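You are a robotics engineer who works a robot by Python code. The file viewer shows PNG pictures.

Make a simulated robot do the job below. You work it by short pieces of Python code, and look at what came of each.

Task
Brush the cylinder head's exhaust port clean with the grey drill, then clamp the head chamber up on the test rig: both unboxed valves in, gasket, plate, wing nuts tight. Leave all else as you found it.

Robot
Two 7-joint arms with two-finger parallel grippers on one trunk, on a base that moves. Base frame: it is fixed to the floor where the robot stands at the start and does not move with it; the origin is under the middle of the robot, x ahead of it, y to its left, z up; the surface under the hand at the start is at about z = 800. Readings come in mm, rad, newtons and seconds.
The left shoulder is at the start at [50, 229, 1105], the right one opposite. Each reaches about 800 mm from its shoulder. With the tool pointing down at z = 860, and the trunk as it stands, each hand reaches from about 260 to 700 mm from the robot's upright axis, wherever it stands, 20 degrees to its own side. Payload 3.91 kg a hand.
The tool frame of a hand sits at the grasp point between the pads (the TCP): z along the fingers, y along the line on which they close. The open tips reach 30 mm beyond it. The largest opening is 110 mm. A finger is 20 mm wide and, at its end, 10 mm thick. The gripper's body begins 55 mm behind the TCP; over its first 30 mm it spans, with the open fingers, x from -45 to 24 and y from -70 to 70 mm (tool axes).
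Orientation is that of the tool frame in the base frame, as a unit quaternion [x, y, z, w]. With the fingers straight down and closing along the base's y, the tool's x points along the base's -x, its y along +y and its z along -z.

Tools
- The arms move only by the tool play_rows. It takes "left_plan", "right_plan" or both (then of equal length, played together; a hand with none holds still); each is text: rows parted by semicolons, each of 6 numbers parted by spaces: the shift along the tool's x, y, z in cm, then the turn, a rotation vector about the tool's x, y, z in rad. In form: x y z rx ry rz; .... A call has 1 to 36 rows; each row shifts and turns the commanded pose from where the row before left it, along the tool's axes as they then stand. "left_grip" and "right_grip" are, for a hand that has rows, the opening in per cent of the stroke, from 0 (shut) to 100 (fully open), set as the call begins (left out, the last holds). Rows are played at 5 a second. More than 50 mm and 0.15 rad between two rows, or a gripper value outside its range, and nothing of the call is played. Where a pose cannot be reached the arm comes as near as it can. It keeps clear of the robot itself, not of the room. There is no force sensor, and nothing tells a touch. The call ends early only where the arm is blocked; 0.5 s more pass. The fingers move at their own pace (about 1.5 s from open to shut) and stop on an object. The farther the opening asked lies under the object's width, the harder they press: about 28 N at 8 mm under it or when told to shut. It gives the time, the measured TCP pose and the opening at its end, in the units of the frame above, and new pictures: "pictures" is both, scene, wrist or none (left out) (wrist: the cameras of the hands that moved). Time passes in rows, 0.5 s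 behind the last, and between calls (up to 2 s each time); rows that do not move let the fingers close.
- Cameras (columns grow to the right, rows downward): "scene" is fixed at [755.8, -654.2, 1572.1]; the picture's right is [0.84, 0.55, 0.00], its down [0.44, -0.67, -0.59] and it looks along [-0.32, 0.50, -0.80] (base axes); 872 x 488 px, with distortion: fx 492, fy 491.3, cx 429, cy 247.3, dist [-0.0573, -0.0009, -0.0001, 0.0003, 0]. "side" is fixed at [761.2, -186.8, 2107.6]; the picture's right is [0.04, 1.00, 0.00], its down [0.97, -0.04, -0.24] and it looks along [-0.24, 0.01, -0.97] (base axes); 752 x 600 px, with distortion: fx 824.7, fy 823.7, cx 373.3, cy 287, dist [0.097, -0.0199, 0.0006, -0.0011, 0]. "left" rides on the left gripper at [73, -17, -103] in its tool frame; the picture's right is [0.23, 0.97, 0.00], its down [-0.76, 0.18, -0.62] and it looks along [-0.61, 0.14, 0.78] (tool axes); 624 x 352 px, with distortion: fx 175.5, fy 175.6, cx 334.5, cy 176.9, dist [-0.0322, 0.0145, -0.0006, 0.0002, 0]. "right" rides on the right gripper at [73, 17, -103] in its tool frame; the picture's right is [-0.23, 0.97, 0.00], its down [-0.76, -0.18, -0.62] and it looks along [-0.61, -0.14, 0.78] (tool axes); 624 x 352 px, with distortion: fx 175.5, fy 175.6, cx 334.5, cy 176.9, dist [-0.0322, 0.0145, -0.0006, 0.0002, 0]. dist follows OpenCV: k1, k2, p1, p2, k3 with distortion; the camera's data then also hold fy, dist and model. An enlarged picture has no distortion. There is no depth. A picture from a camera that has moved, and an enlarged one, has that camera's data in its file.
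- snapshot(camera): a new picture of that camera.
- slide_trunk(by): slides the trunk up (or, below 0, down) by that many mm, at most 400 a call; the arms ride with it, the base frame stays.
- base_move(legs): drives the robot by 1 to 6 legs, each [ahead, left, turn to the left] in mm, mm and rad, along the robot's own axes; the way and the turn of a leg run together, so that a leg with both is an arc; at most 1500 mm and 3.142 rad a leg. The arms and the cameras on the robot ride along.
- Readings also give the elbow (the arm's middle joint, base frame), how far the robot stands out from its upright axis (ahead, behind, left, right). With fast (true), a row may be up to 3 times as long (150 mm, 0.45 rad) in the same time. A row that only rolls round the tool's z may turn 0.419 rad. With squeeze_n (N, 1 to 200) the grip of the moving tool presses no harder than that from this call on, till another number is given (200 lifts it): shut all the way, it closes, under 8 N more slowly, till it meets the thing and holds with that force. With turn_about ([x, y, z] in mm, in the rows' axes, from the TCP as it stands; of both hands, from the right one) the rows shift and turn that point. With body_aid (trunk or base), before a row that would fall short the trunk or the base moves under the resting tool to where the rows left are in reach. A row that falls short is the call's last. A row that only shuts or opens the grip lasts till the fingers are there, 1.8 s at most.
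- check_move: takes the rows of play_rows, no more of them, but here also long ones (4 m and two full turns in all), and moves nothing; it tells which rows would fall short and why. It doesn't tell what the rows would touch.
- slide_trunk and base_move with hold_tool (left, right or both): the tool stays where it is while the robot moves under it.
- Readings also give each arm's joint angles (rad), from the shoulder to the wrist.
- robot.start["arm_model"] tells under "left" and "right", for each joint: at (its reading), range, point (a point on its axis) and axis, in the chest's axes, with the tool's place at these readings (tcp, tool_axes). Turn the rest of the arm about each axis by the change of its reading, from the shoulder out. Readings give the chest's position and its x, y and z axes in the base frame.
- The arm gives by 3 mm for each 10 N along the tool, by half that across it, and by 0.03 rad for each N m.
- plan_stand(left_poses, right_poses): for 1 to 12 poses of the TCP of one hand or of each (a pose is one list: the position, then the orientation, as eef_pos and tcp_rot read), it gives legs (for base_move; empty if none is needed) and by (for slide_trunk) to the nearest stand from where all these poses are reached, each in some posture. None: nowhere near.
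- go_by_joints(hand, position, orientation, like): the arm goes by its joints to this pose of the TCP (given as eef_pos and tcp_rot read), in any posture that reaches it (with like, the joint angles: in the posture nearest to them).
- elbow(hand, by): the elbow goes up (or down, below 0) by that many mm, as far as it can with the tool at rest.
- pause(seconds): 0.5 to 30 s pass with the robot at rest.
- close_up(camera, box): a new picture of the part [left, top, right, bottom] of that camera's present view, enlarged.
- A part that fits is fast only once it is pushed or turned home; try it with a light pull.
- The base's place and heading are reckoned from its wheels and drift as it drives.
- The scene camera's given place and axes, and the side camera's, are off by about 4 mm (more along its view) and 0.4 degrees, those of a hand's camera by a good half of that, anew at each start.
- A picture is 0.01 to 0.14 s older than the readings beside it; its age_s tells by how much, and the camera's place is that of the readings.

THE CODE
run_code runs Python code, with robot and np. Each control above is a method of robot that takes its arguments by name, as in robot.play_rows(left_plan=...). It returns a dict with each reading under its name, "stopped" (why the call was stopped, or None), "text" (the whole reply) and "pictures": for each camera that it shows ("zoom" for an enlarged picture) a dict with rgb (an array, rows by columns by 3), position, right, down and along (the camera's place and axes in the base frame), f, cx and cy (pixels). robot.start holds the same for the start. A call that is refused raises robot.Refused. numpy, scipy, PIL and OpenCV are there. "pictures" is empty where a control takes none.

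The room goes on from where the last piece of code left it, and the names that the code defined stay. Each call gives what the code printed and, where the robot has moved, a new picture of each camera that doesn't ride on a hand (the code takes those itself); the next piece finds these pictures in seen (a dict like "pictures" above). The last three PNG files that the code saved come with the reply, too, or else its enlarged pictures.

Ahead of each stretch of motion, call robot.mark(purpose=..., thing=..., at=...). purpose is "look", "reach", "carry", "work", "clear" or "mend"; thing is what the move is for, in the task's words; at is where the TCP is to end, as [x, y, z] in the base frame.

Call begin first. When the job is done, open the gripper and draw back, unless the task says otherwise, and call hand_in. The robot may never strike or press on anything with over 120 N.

Request:
begin()

```text
The code runs in /workdir/runs/start0.
clock: 0.0
left_eef_pos: [446.7, 60.8, 1018.3]
left_tcp_rot: [0.0, 1.0, 0.0, 0.001]
left_gripper_width: 110.0
left_joint angles: [1.464, 0.34, -1.103, 1.649, 1.496, -2.009, 1.269]
left_elbow: [348.5, 317.5, 1084.3]
right_eef_pos: [452.6, -382.5, 1047.5]
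right_tcp_rot: [0.001, 1.0, 0.0, 0.0]
right_gripper_width: 110.2
right_joint angles: [-0.55, 2.213, 0.55, 1.616, 2.105, -1.459, 0.36]
right_elbow: [165.6, -468.3, 1262.3]
trunk travel left (down, up): [-325.0, 178.0]
robot x, y, heading: [-1.3, 2.8, 0.003]
stands out: [497.0, 295.0, 383.0, 542.0]
chest position: [-0.4, -1.0, 1104.8]
chest axes: [[1.0, 0.0, 0.0], [0.0, 1.0, 0.0], [0.0, 0.0, 1.0]]
at 0 s; pictures: scene, side
```

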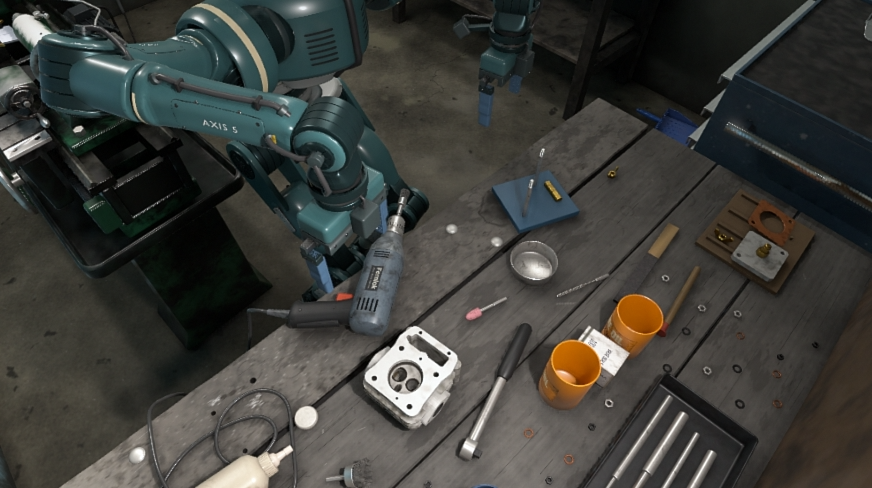

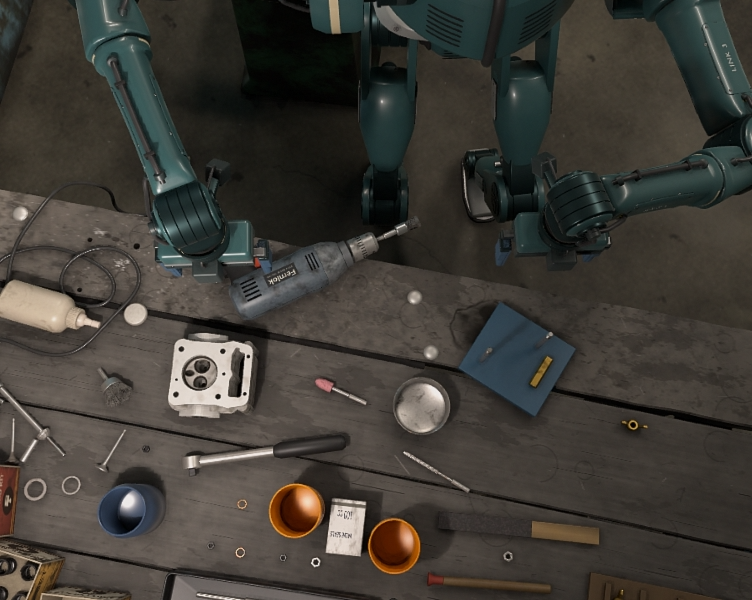

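```python
from PIL import Image
import cv2
print(robot.start.keys())
for k,v in robot.start.items():
    if k not in('pictures','text'): print(k,v)
print(robot.start['text'])
for k,p in robot.start['pictures'].items():
    print(k,{a:b for a,b in p.items() if a!='rgb'})
def save(p,name):
    Image.fromarray(p['rgb']).save(name)
def zoom(cam,box,name=None):
    r=robot.close_up(camera=cam,box=box)
    p=r['pictures']['zoom']
    if name: save(p,name)
    return p
z1=zoom('side',[140,310,290,430],'a.png')
z2=zoom('scene',[340,310,490,440],'b.png')
z3=zoom('scene',[670,170,840,310],'c.png')
print({a:b for a,b in z1.items() if a!='rgb'},z1['rgb'].shape)
```

```text
dict_keys(['stopped', 'text', 'clock', 'left_eef_pos', 'left_tcp_rot', 'left_gripper_width', 'left_joint angles', 'left_elbow', 'right_eef_pos', 'right_tcp_rot', 'right_gripper_width', 'right_joint angles', 'right_elbow', 'trunk travel left (down, up)', 'robot x, y, heading', 'stands out', 'chest position', 'chest axes', 'pictures', 'arm_model'])
stopped None
clock 0.0
left_eef_pos [446.7, 60.8, 1018.3]
left_tcp_rot [0.0, 1.0, 0.0, 0.001]
left_gripper_width 110.0
left_joint angles [1.464, 0.34, -1.103, 1.649, 1.496, -2.009, 1.269]
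left_elbow [348.5, 317.5, 1084.3]
right_eef_pos [452.6, -382.5, 1047.5]
right_tcp_rot [0.001, 1.0, 0.0, 0.0]
right_gripper_width 110.2
right_joint angles [-0.55, 2.213, 0.55, 1.616, 2.105, -1.459, 0.36]
right_elbow [165.6, -468.3, 1262.3]
trunk travel left (down, up) [-325.0, 178.0]
robot x, y, heading [-1.3, 2.8, 0.003]
stands out [497.0, 295.0, 383.0, 542.0]
chest position [-0.4, -1.0, 1104.8]
chest axes [[1.0, 0.0, 0.0], [0.0, 1.0, 0.0], [0.0, 0.0, 1.0]]
arm_model {'left': {'at': [1.46381, 0.34016, -1.1027, 1.64969, 1.49662, -2.008, 1.2692], 'range': [[-1.15192, 2.96706], [-0.40143, 2.56563], [-2.56563, 2.56563], [0.03491, 2.51327], [-2.86234, 2.86234], [-2.00713, 2.00713], [-3.00197, 3.00197]], 'point': [[50.0, 164.6, 0.0], [50.0, 229.0, 0.0], [137.2, 260.0, -9.4], [347.4, 315.6, -22.8], [392.5, 237.9, 16.5], [447.5, 61.5, 102.8], [447.5, 61.5, 47.8]], 'axis': [[0.0, -1.0, 0.0], [0.1067, 0.0, 0.9943], [-0.9373, -0.3337, 0.1006], [0.0545, -0.4253, -0.9034], [-0.2694, 0.8649, -0.4235], [-0.9548, -0.2972, 0.0002], [0.0002, 0.0001, 1.0]], 'slides': [False, False, False, False, False, False, False], 'tcp': [447.4, 61.5, -87.2], 'tool_axes': [[-1.0, -0.0003, 0.0002], [-0.0003, 1.0, -0.0001], [-0.0002, -0.0001, -1.0]]}, 'right': {'at': [-0.55013, 2.2129, 0.55013, 1.61635, 2.10452, -1.4584, 0.35954], 'range': [[-1.15192, 2.96706], [-0.40143, 2.56563], [-2.56563, 2.56563], [0.03491, 2.51327], [-2.86234, 2.86234], [-2.00713, 2.00713], [-3.00197, 3.00197]], 'point': [[50.0, -164.6, 0.0], [50.0, -229.0, 0.0], [79.1, -303.5, 47.5], [166.0, -471.0, 156.5], [262.4, -453.2, 155.8], [452.2, -381.9, 133.0], [452.2, -382.0, 78.0]], 'axis': [[0.0, -1.0, 0.0], [-0.8524, 0.0, 0.5229], [0.3131, -0.8008, 0.5105], [-0.0887, 0.5106, 0.8553], [0.9303, 0.3492, -0.112], [0.3515, -0.9362, 0.0005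], [0.0003, -0.0004, -1.0]], 'slides': [False, False, False, False, False, False, False], 'tcp': [452.3, -382.0, -57.0], 'tool_axes': [[-1.0, 0.0003, -0.0003], [0.0003, 1.0, -0.0004], [0.0003, -0.0004, -1.0]]}}
clock: 0.0
left_eef_pos: [446.7, 60.8, 1018.3]
left_tcp_rot: [0.0, 1.0, 0.0, 0.001]
left_gripper_width: 110.0
left_joint angles: [1.464, 0.34, -1.103, 1.649, 1.496, -2.009, 1.269]
left_elbow: [348.5, 317.5, 1084.3]
right_eef_pos: [452.6, -382.5, 1047.5]
right_tcp_rot: [0.001, 1.0, 0.0, 0.0]
right_gripper_width: 110.2
right_joint angles: [-0.55, 2.213, 0.55, 1.616, 2.105, -1.459, 0.36]
right_elbow: [165.6, -468.3, 1262.3]
trunk travel left (down, up): [-325.0, 178.0]
robot x, y, heading: [-1.3, 2.8, 0.003]
stands out: [497.0, 295.0, 383.0, 542.0]
chest position: [-0.4, -1.0, 1104.8]
chest axes: [[1.0, 0.0, 0.0], [0.0, 1.0, 0.0], [0.0, 0.0, 1.0]]
scene {'position': array([ 755.8, -654.2, 1572.1]), 'right': array([0.8379, 0.5458, 0.    ]), 'down': array([ 0.4388, -0.6736, -0.5947]), 'along': array([-0.3246,  0.4983, -0.8039]), 'f': 492.0, 'cx': 429.0, 'cy': 247.3, 'fy': 491.3, 'dist': array([-0.0573, -0.0009, -0.0001,  0.0003,  0.    ]), 'model': 'radial', 'age_s': 0.112}
right {'position': array([ 379.6, -364.6, 1151.7]), 'right': array([ 0.227 ,  0.9739, -0.0011]), 'down': array([ 0.761 , -0.1767,  0.6243]), 'along': array([ 0.6078, -0.1425, -0.7812]), 'f': 175.5, 'cx': 334.5, 'cy': 176.9, 'fy': 175.6, 'dist': array([-0.0322,  0.0145, -0.0006,  0.0002,  0.    ]), 'model': 'radial', 'age_s': 0.088}
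left {'position': array([ 373.8,   43.5, 1120.5]), 'right': array([-2.278e-01,  9.737e-01,  1.000e-04]), 'down': array([0.7623, 0.1782, 0.6222]), 'along': array([ 0.6058,  0.1417, -0.7829]), 'f': 175.5, 'cx': 334.5, 'cy': 176.9, 'fy': 175.6, 'dist': array([-0.0322,  0.0145, -0.0006,  0.0002,  0.    ]), 'model': 'radial', 'age_s': 0.109}
side {'position': array([ 761.2, -186.8, 2107.6]), 'right': array([0.0383, 0.9993, 0.    ]), 'down': array([ 0.9701, -0.0372, -0.2397]), 'along': array([-0.2396,  0.0092, -0.9708]), 'f': 824.7, 'cx': 373.3, 'cy': 287.0, 'fy': 823.7, 'dist': array([ 0.097 , -0.0199,  0.0006, -0.0011,  0.    ]), 'model': 'radial', 'age_s': 0.082}
{'position': array([ 761.2, -186.8, 2107.6]), 'right': array([0.0383, 0.9993, 0.    ]), 'down': array([ 0.9701, -0.0372, -0.2397]), 'along': array([-0.2396,  0.0092, -0.9708]), 'f': 4126.5, 'cx': 1162.1, 'cy': -114.3, 'age_s': 0.082} (599, 752, 3)
at 0 s; pictures: a.png, b.png, c.png
```

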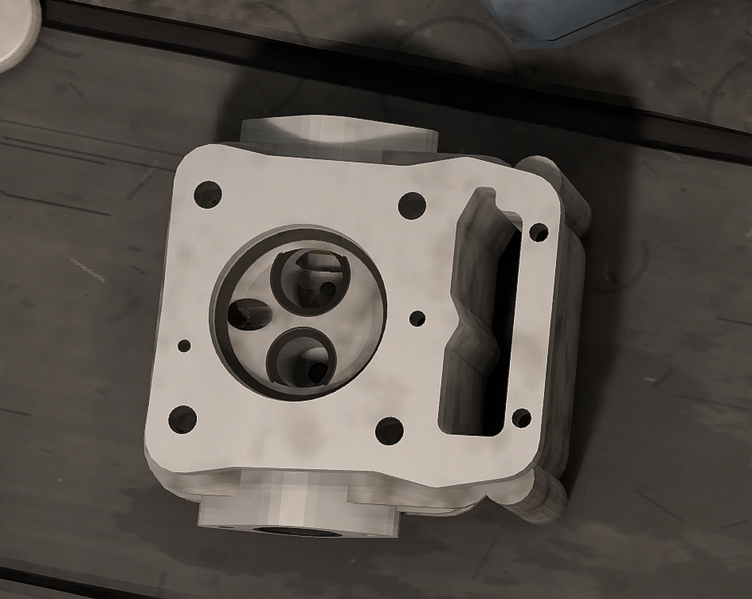

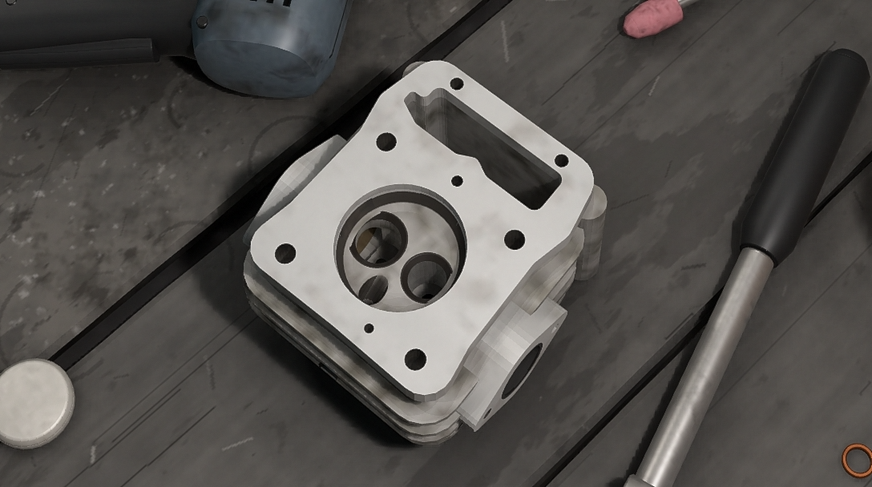

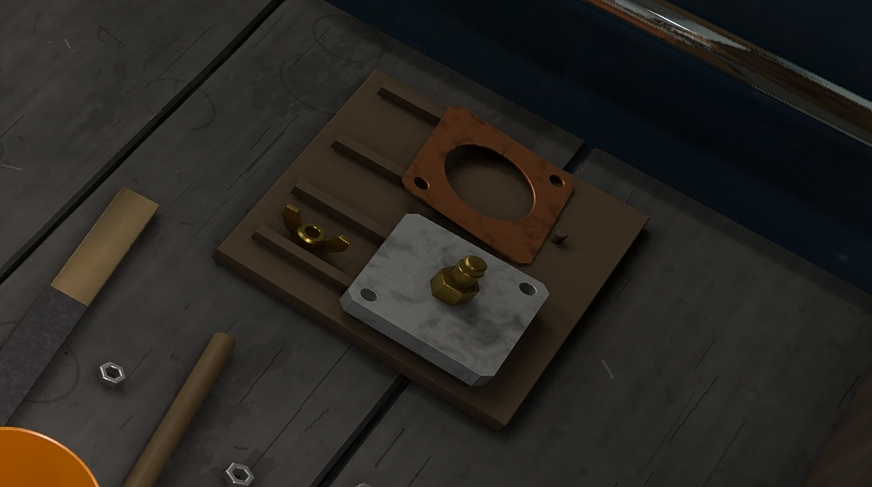

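```python
z4=zoom('side',[215,195,435,345],'a.png')
z5=zoom('scene',[470,130,640,300],'b.png')
z6=zoom('side',[440,285,660,460],'c.png')
```

```text
at 0 s; pictures: a.png, b.png, c.png
```

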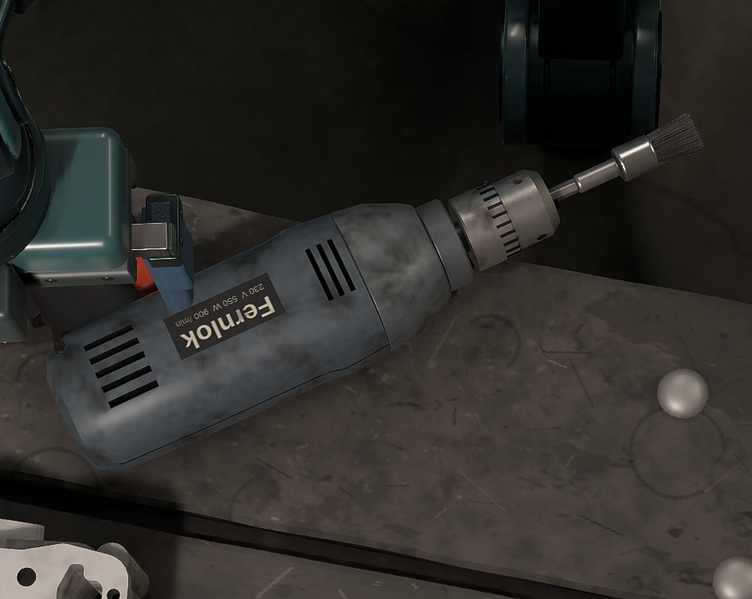

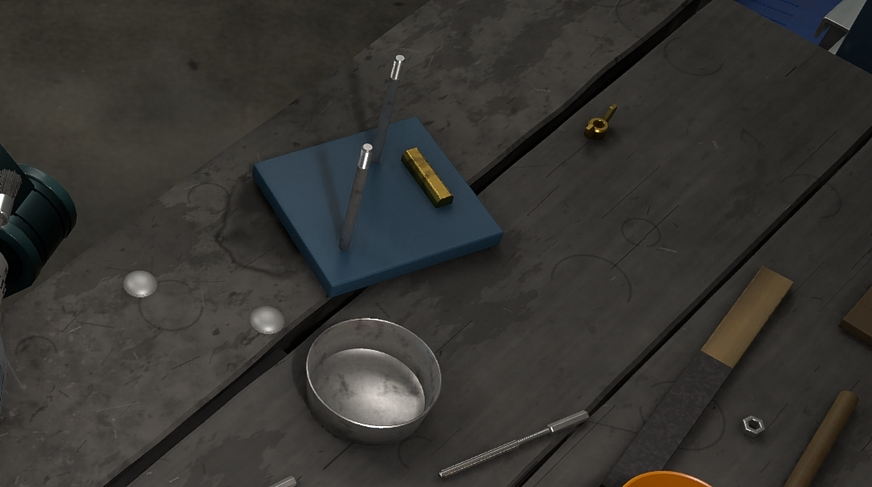

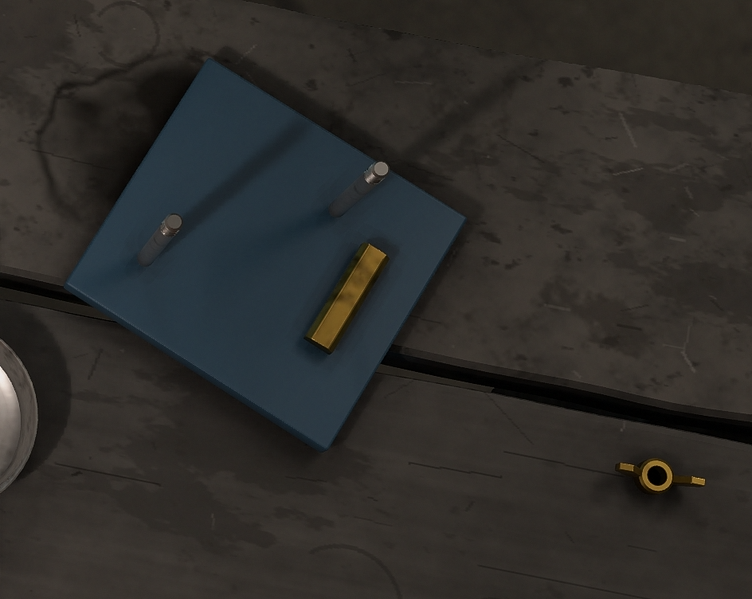

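```python
for c,n in (('left','a.png'),('right','b.png')):
    p=robot.snapshot(camera=c)['pictures'][c]
    Image.fromarray(p['rgb']).resize((1248,704),Image.LANCZOS).save(n)
z7=zoom('scene',[230,180,430,350],'c.png')
```

```text
at 0 s; pictures: a.png, b.png, c.png
```

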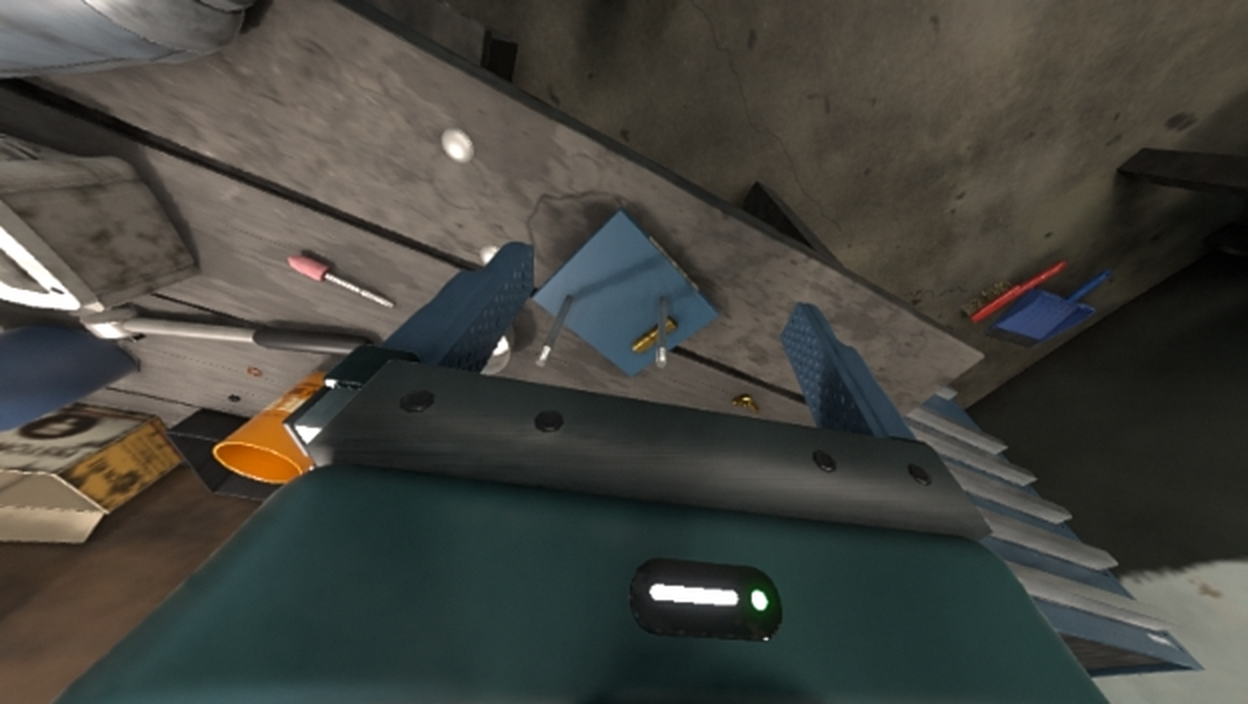

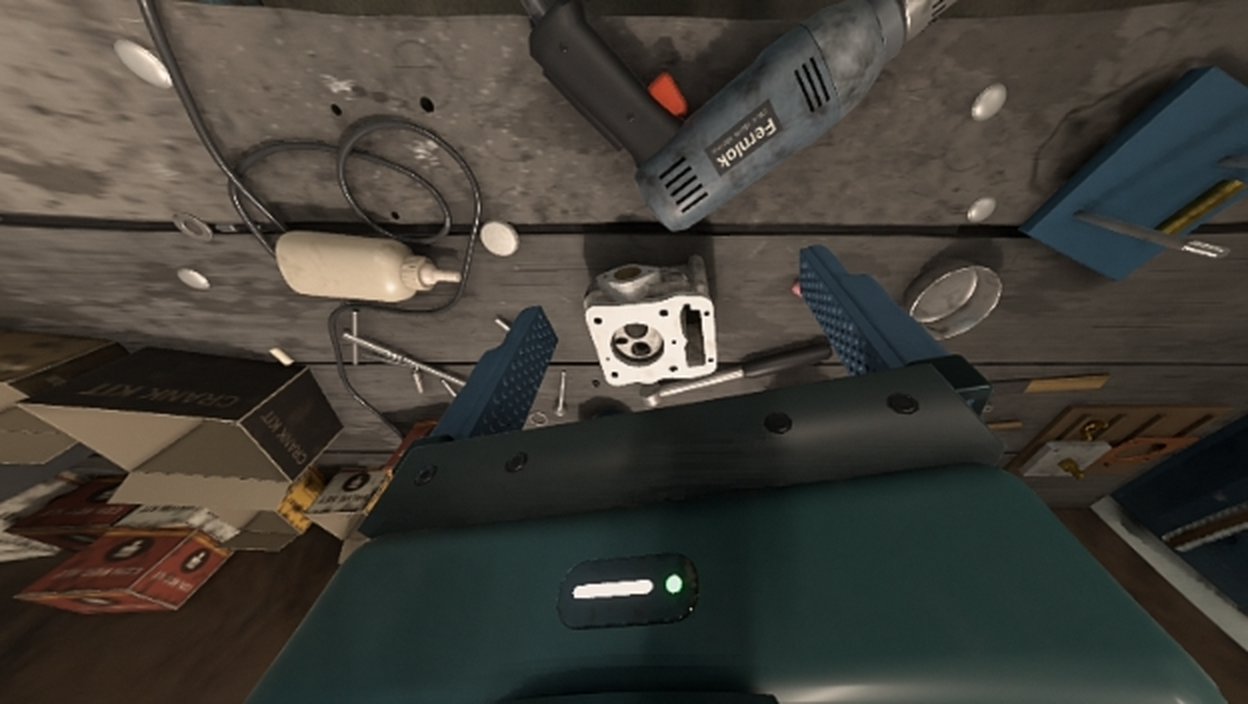

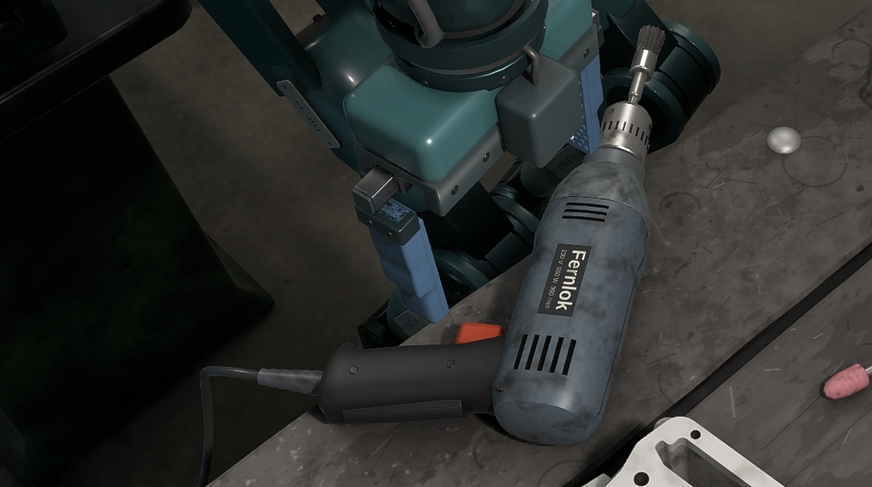

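```python
z8=zoom('side',[0,350,200,550],'a.png')
z9=zoom('side',[240,360,500,600],'b.png')
z10=zoom('right',[130,130,330,270],'c.png')
```

```text
at 0 s; pictures: a.png, b.png, c.png
```

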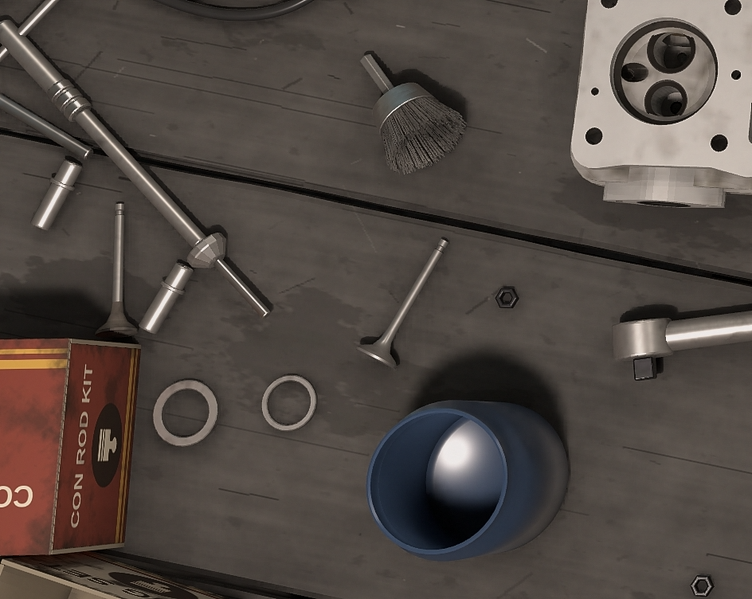

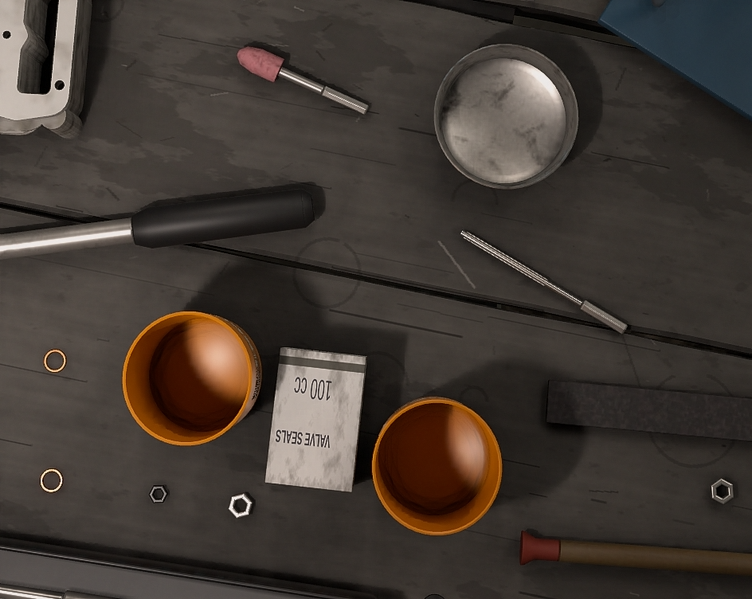

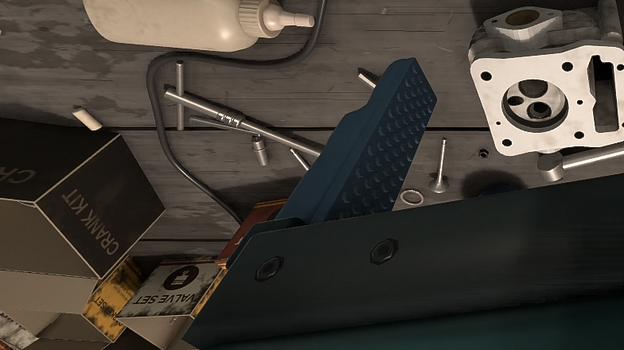

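```python
from scipy.spatial.transform import Rotation as R
np.set_printoptions(precision=1,suppress=True,linewidth=150)
def ray(p,u,v):
    fy=p.get('fy',p['f'])
    if 'dist' in p and p.get('dist') is not None:
        K=np.array([[p['f'],0,p['cx']],[0,fy,p['cy']],[0,0,1.]])
        xy=cv2.undistortPointsIter(np.array([[[u,v]]],float),K,np.array(p['dist'],float),None,None,(3,50,1e-9))[0,0]
    else:
        xy=np.array([(u-p['cx'])/p['f'],(v-p['cy'])/fy])
    d=np.array(p['along'])+xy[0]*np.array(p['right'])+xy[1]*np.array(p['down'])
    return np.array(p['position'],float),d/np.linalg.norm(d)
def onz(p,u,v,z):
    o,d=ray(p,u,v); return o+d*(z-o[2])/d[2]
def tri(*obs):
    A=np.zeros((3,3));b=np.zeros(3);rs=[]
    for p,u,v in obs:
        o,d=ray(p,u,v);M=np.eye(3)-np.outer(d,d);A+=M;b+=M@o;rs.append((o,M))
    x=np.linalg.solve(A,b)
    return x,[round(float(np.linalg.norm(M@(x-o))),2) for o,M in rs]
def proj(p,X):
    X=np.atleast_2d(np.array(X,float))-np.array(p['position'])
    c=np.stack([X@p['right'],X@p['down'],X@p['along']],1)
    x=c[:,0]/c[:,2];y=c[:,1]/c[:,2]
    if 'dist' in p and p.get('dist') is not None:
        k1,k2,p1,p2,k3=p['dist'];r2=x*x+y*y;s=1+k1*r2+k2*r2**2+k3*r2**3
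        x,y=x*s+2*p1*x*y+p2*(r2+2*x*x),y*s+p1*(r2+2*y*y)+2*p2*x*y
    return np.stack([p['cx']+p['f']*x,p['cy']+p.get('fy',p['f'])*y],1)
# head holes
for n,a,b in [('h1',(208,194),(285,254)),('h2',(412,205),(386,142)),('h3',(389,431),(514,239)),('h4',(182,419),(415,359)),('s1',(539,232),(457,84)),('s2',(521,418),(561,160)),('s3',(417,318),(457,181)),('s4',(184,345),(369,328))]:
    print(n,tri((z1,*a),(z2,*b)))
print('stud1 top',tri((z6,173,221),(z5,367,148)))
print('stud2 top',tri((z6,381,168),(z5,400,58)))
print('stud1 bot',tri((z6,144,260),(z5,344,247)))
print('stud2 bot',tri((z6,337,210),(z5,378,160)))
for a,b in [((210,58),(253,165)),((466,217),(418,118)),((326,448),(503,232)),((67,287),(331,287))]:
    print('rig',tri((z6,*a),(z5,*b)))
print('nut',tri((z6,657,475),(z5,598,124)))
print('bolt',tri((z4,683,393),(z5,140,284)))
a=zoom('side',[170,340,245,430],'a.png')
b=zoom('scene',[385,355,460,430],'b.png')
c=zoom('right',[285,120,370,200],'c.png')
za,zb,zc=a,b,c
```

```text
h1 (array([ 539.6, -467.7,  873.7]), [2.01, 2.01])
h2 (array([ 545.4, -406. ,  873.3]), [1.84, 1.84])
h3 (array([ 613. , -412.5,  873.3]), [2.16, 2.16])
h4 (array([ 607.2, -474.2,  873.8]), [2.16, 2.16])
s1 (array([ 555.2, -367.7,  872.9]), [1.71, 1.71])
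s2 (array([ 610.8, -373.1,  873. ]), [2.02, 2.02])
s3 (array([ 579.8, -404.3,  873.3]), [1.87, 1.87])
s4 (array([ 585.2, -474. ,  873.9]), [2.03, 2.03])
stud1 top (array([565.4,  -8.7, 908.9]), [0.72, 0.72])
stud2 top (array([546.1,  82.3, 908.9]), [0.44, 0.44])
stud1 bot (array([566.3,  -8.5, 808. ]), [1.13, 1.13])
stud2 bot (array([547.7,  83. , 807.7]), [0.28, 0.28])
rig (array([471.3,  29.8, 804.6]), [0.97, 0.97])
rig (array([553.1, 143.2, 805. ]), [0.56, 0.56])
rig (array([655.8,  68.7, 806.2]), [0.77, 0.77])
rig (array([575.9, -44.8, 805.9]), [2.39, 2.39])
nut (array([673.2, 220.5, 798.5]), [0.71, 0.71])
bolt (array([ 455.8, -107.2,  793.6]), [1.09, 1.09])
at 0 s; pictures: a.png, b.png, c.png
```

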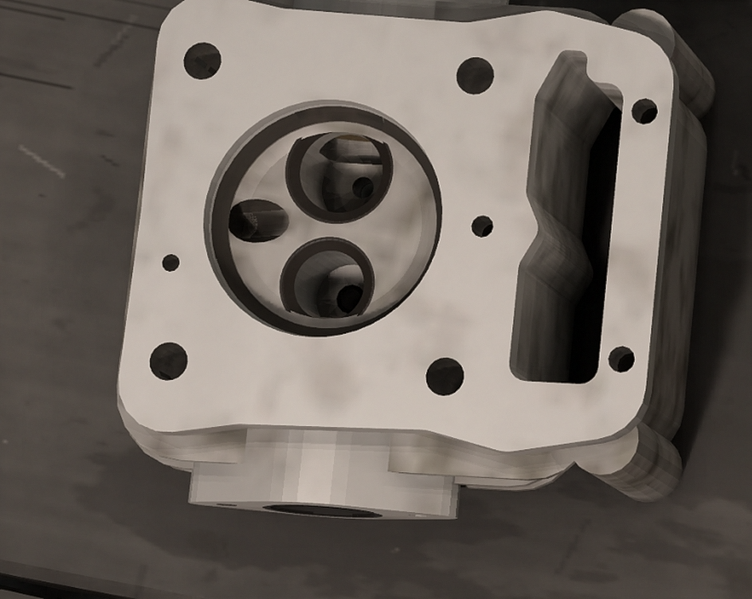

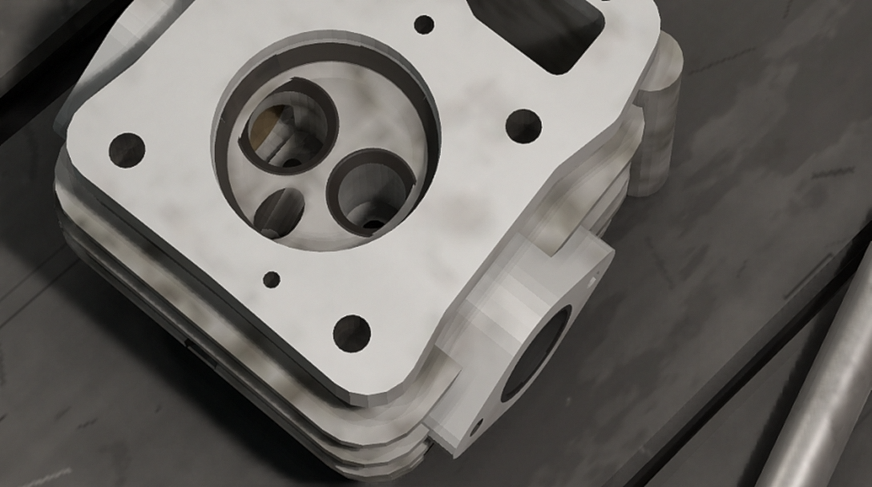

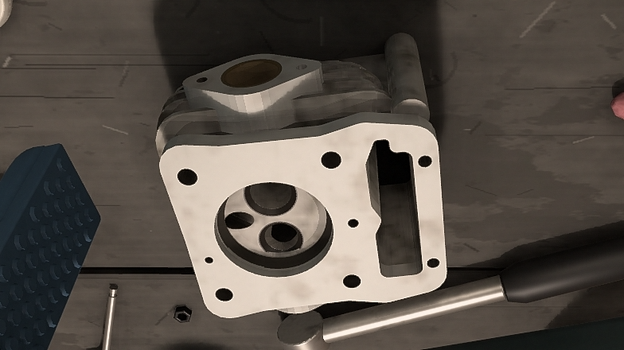

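```python
import time
S0=robot.start['pictures']
print('guide in',tri((za,362,187),(zb,292,164)))
print('guide ex',tri((za,349,297),(zb,374,227)))
print('seat in',tri((za,339,175),(zb,289,126)))
print('seat ex',tri((za,327,281),(zb,371,194)))
print('brush tip',tri((z4,697,131),(z7,653,28)))
print('chuck front',tri((z4,556,193),(z7,633,103)))
for n,uv,z in [('gasket',(490,183),812),('plate',(447,290),820),('nut',(312,235),812),('tray0',(215,255),805),('tray1',(377,70),805),('tray2',(649,218),805),('tray3',(503,420),805)]:
    print(n,onz(z3,*uv,z))
for uv in [(0,191),(100,210),(300,248),(400,264),(500,283),(752,327)]:
    print('edge',onz(S0['side'],*uv,792))
a=zoom('scene',[270,262,415,343],'a.png')
b=zoom('right',[255,0,395,110],'b.png')
c=zoom('scene',[395,365,480,435],'c.png')
zd,ze,zf=a,b,c
```

```text
guide in (array([ 564. , -438.6,  836.7]), [2.28, 2.28])
guide ex (array([ 589.7, -441.1,  837.8]), [2.22, 2.22])
seat in (array([ 564.9, -438.9,  862.2]), [2.37, 2.37])
seat ex (array([ 589.3, -441.5,  860.2]), [1.74, 1.74])
brush tip (array([336.8, -96.7, 831.1]), [1.54, 1.54])
chuck front (array([ 366.4, -164.6,  833.9]), [0.92, 0.92])
gasket [1006.4  256.9  812. ]
plate [998.  149.8 820. ]
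nut [926.1 157.4 812. ]
tray0 [883.4 118.3 805. ]
tray1 [930.2 326.3 805. ]
tray2 [1093.4  288.2  805. ]
tray3 [1046.1   89.5  805. ]
edge [ 248.7 -786.   792. ]
edge [ 287.1 -623.1  792. ]
edge [ 365.1 -293.4  792. ]
edge [ 399.  -128.7  792. ]
edge [437.7  33.9 792. ]
edge [525.2 427.1 792. ]
at 0 s; pictures: a.png, b.png, c.png
```

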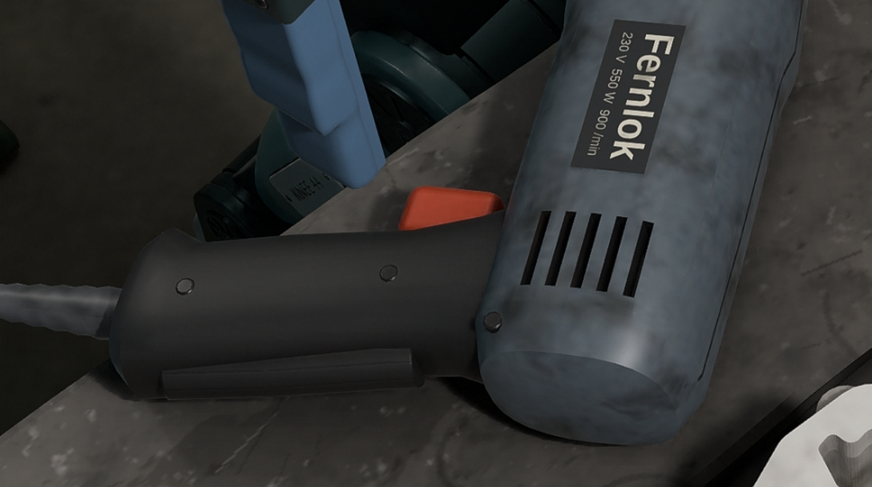

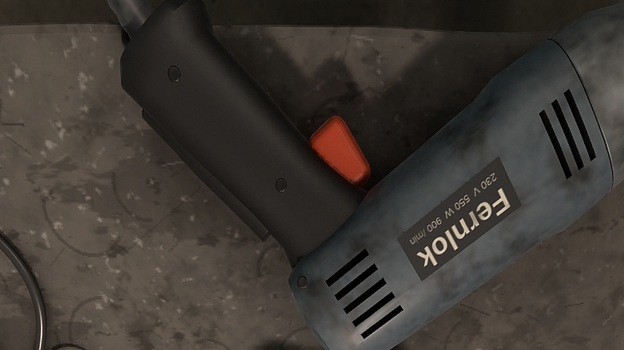

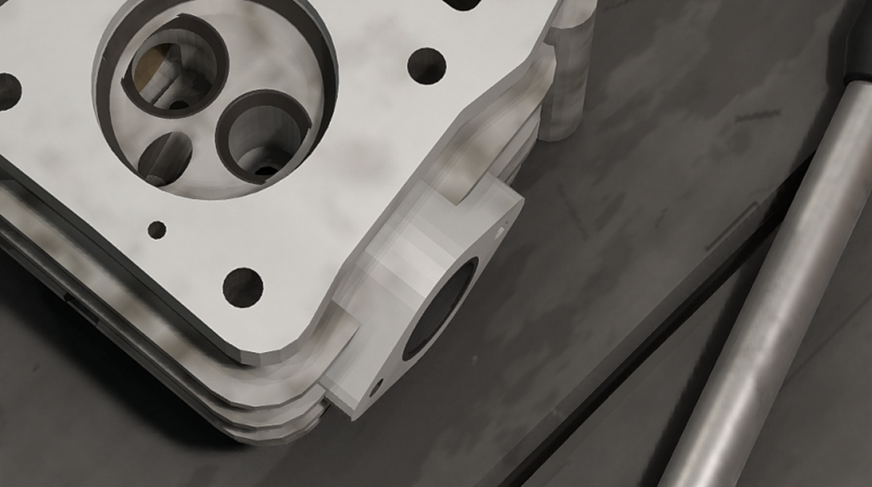

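```python
SZ={'scene':(872,488),'side':(752,600),'left':(624,352),'right':(624,352)}
def tiles(cam,nx,ny,box=None):
    W,H=SZ[cam]; l,t,r,b=box or (0,0,W,H); out=[]
    for i in range(nx):
        for j in range(ny):
            bx=[l+(r-l)*i/nx-3,t+(b-t)*j/ny-3,l+(r-l)*(i+1)/nx+3,t+(b-t)*(j+1)/ny+3]
            bx=[int(max(0,bx[0])),int(max(0,bx[1])),int(min(W,bx[2])),int(min(H,bx[3]))]
            out.append(zoom(cam,bx))
    return out
def ortho(ps,x0,x1,y0,y1,z,res):
    xs=np.arange(x0,x1,res);ys=np.arange(y0,y1,res)
    X,Y=np.meshgrid(xs,ys,indexing='ij')
    P=np.stack([X.ravel(),Y.ravel(),np.full(X.size,z)],1)
    out=np.zeros(X.shape+(3,),np.uint8);best=np.zeros(X.shape)
    for p in ps:
        uv=proj(p,P).reshape(X.shape+(2,)).astype(np.float32)
        dep=((P-p['position'])@p['along']).reshape(X.shape)
        h,w=p['rgb'].shape[:2]
        m=np.minimum(np.minimum(uv[...,0],w-1-uv[...,0]),np.minimum(uv[...,1],h-1-uv[...,1]))*(dep>1)
        im=cv2.remap(p['rgb'],uv[...,0],uv[...,1],cv2.INTER_LINEAR)
        k=m>best; out[k]=im[k];best[k]=m[k]
    return out
t=time.time()
T0={'side':tiles('side',4,3,(0,170,752,600)),'scene':tiles('scene',4,4,(60,80,872,488)),'right':tiles('right',4,2,(0,0,624,260)),'left':tiles('left',4,2,(0,0,624,260))}
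print(time.time()-t)
O={c:ortho(T0[c],250,1150,-850,450,793,0.7) for c in T0}
def bright(im,g=0.7): return (255*(im/255.)**g).astype(np.uint8)
Image.fromarray(bright(O['side'])).save('a.png');Image.fromarray(bright(O['scene'])).save('b.png');Image.fromarray(bright(O['right'])).save('c.png')
```

```text
36.50564694404602
at 0 s; pictures: a.png, b.png, c.png
```

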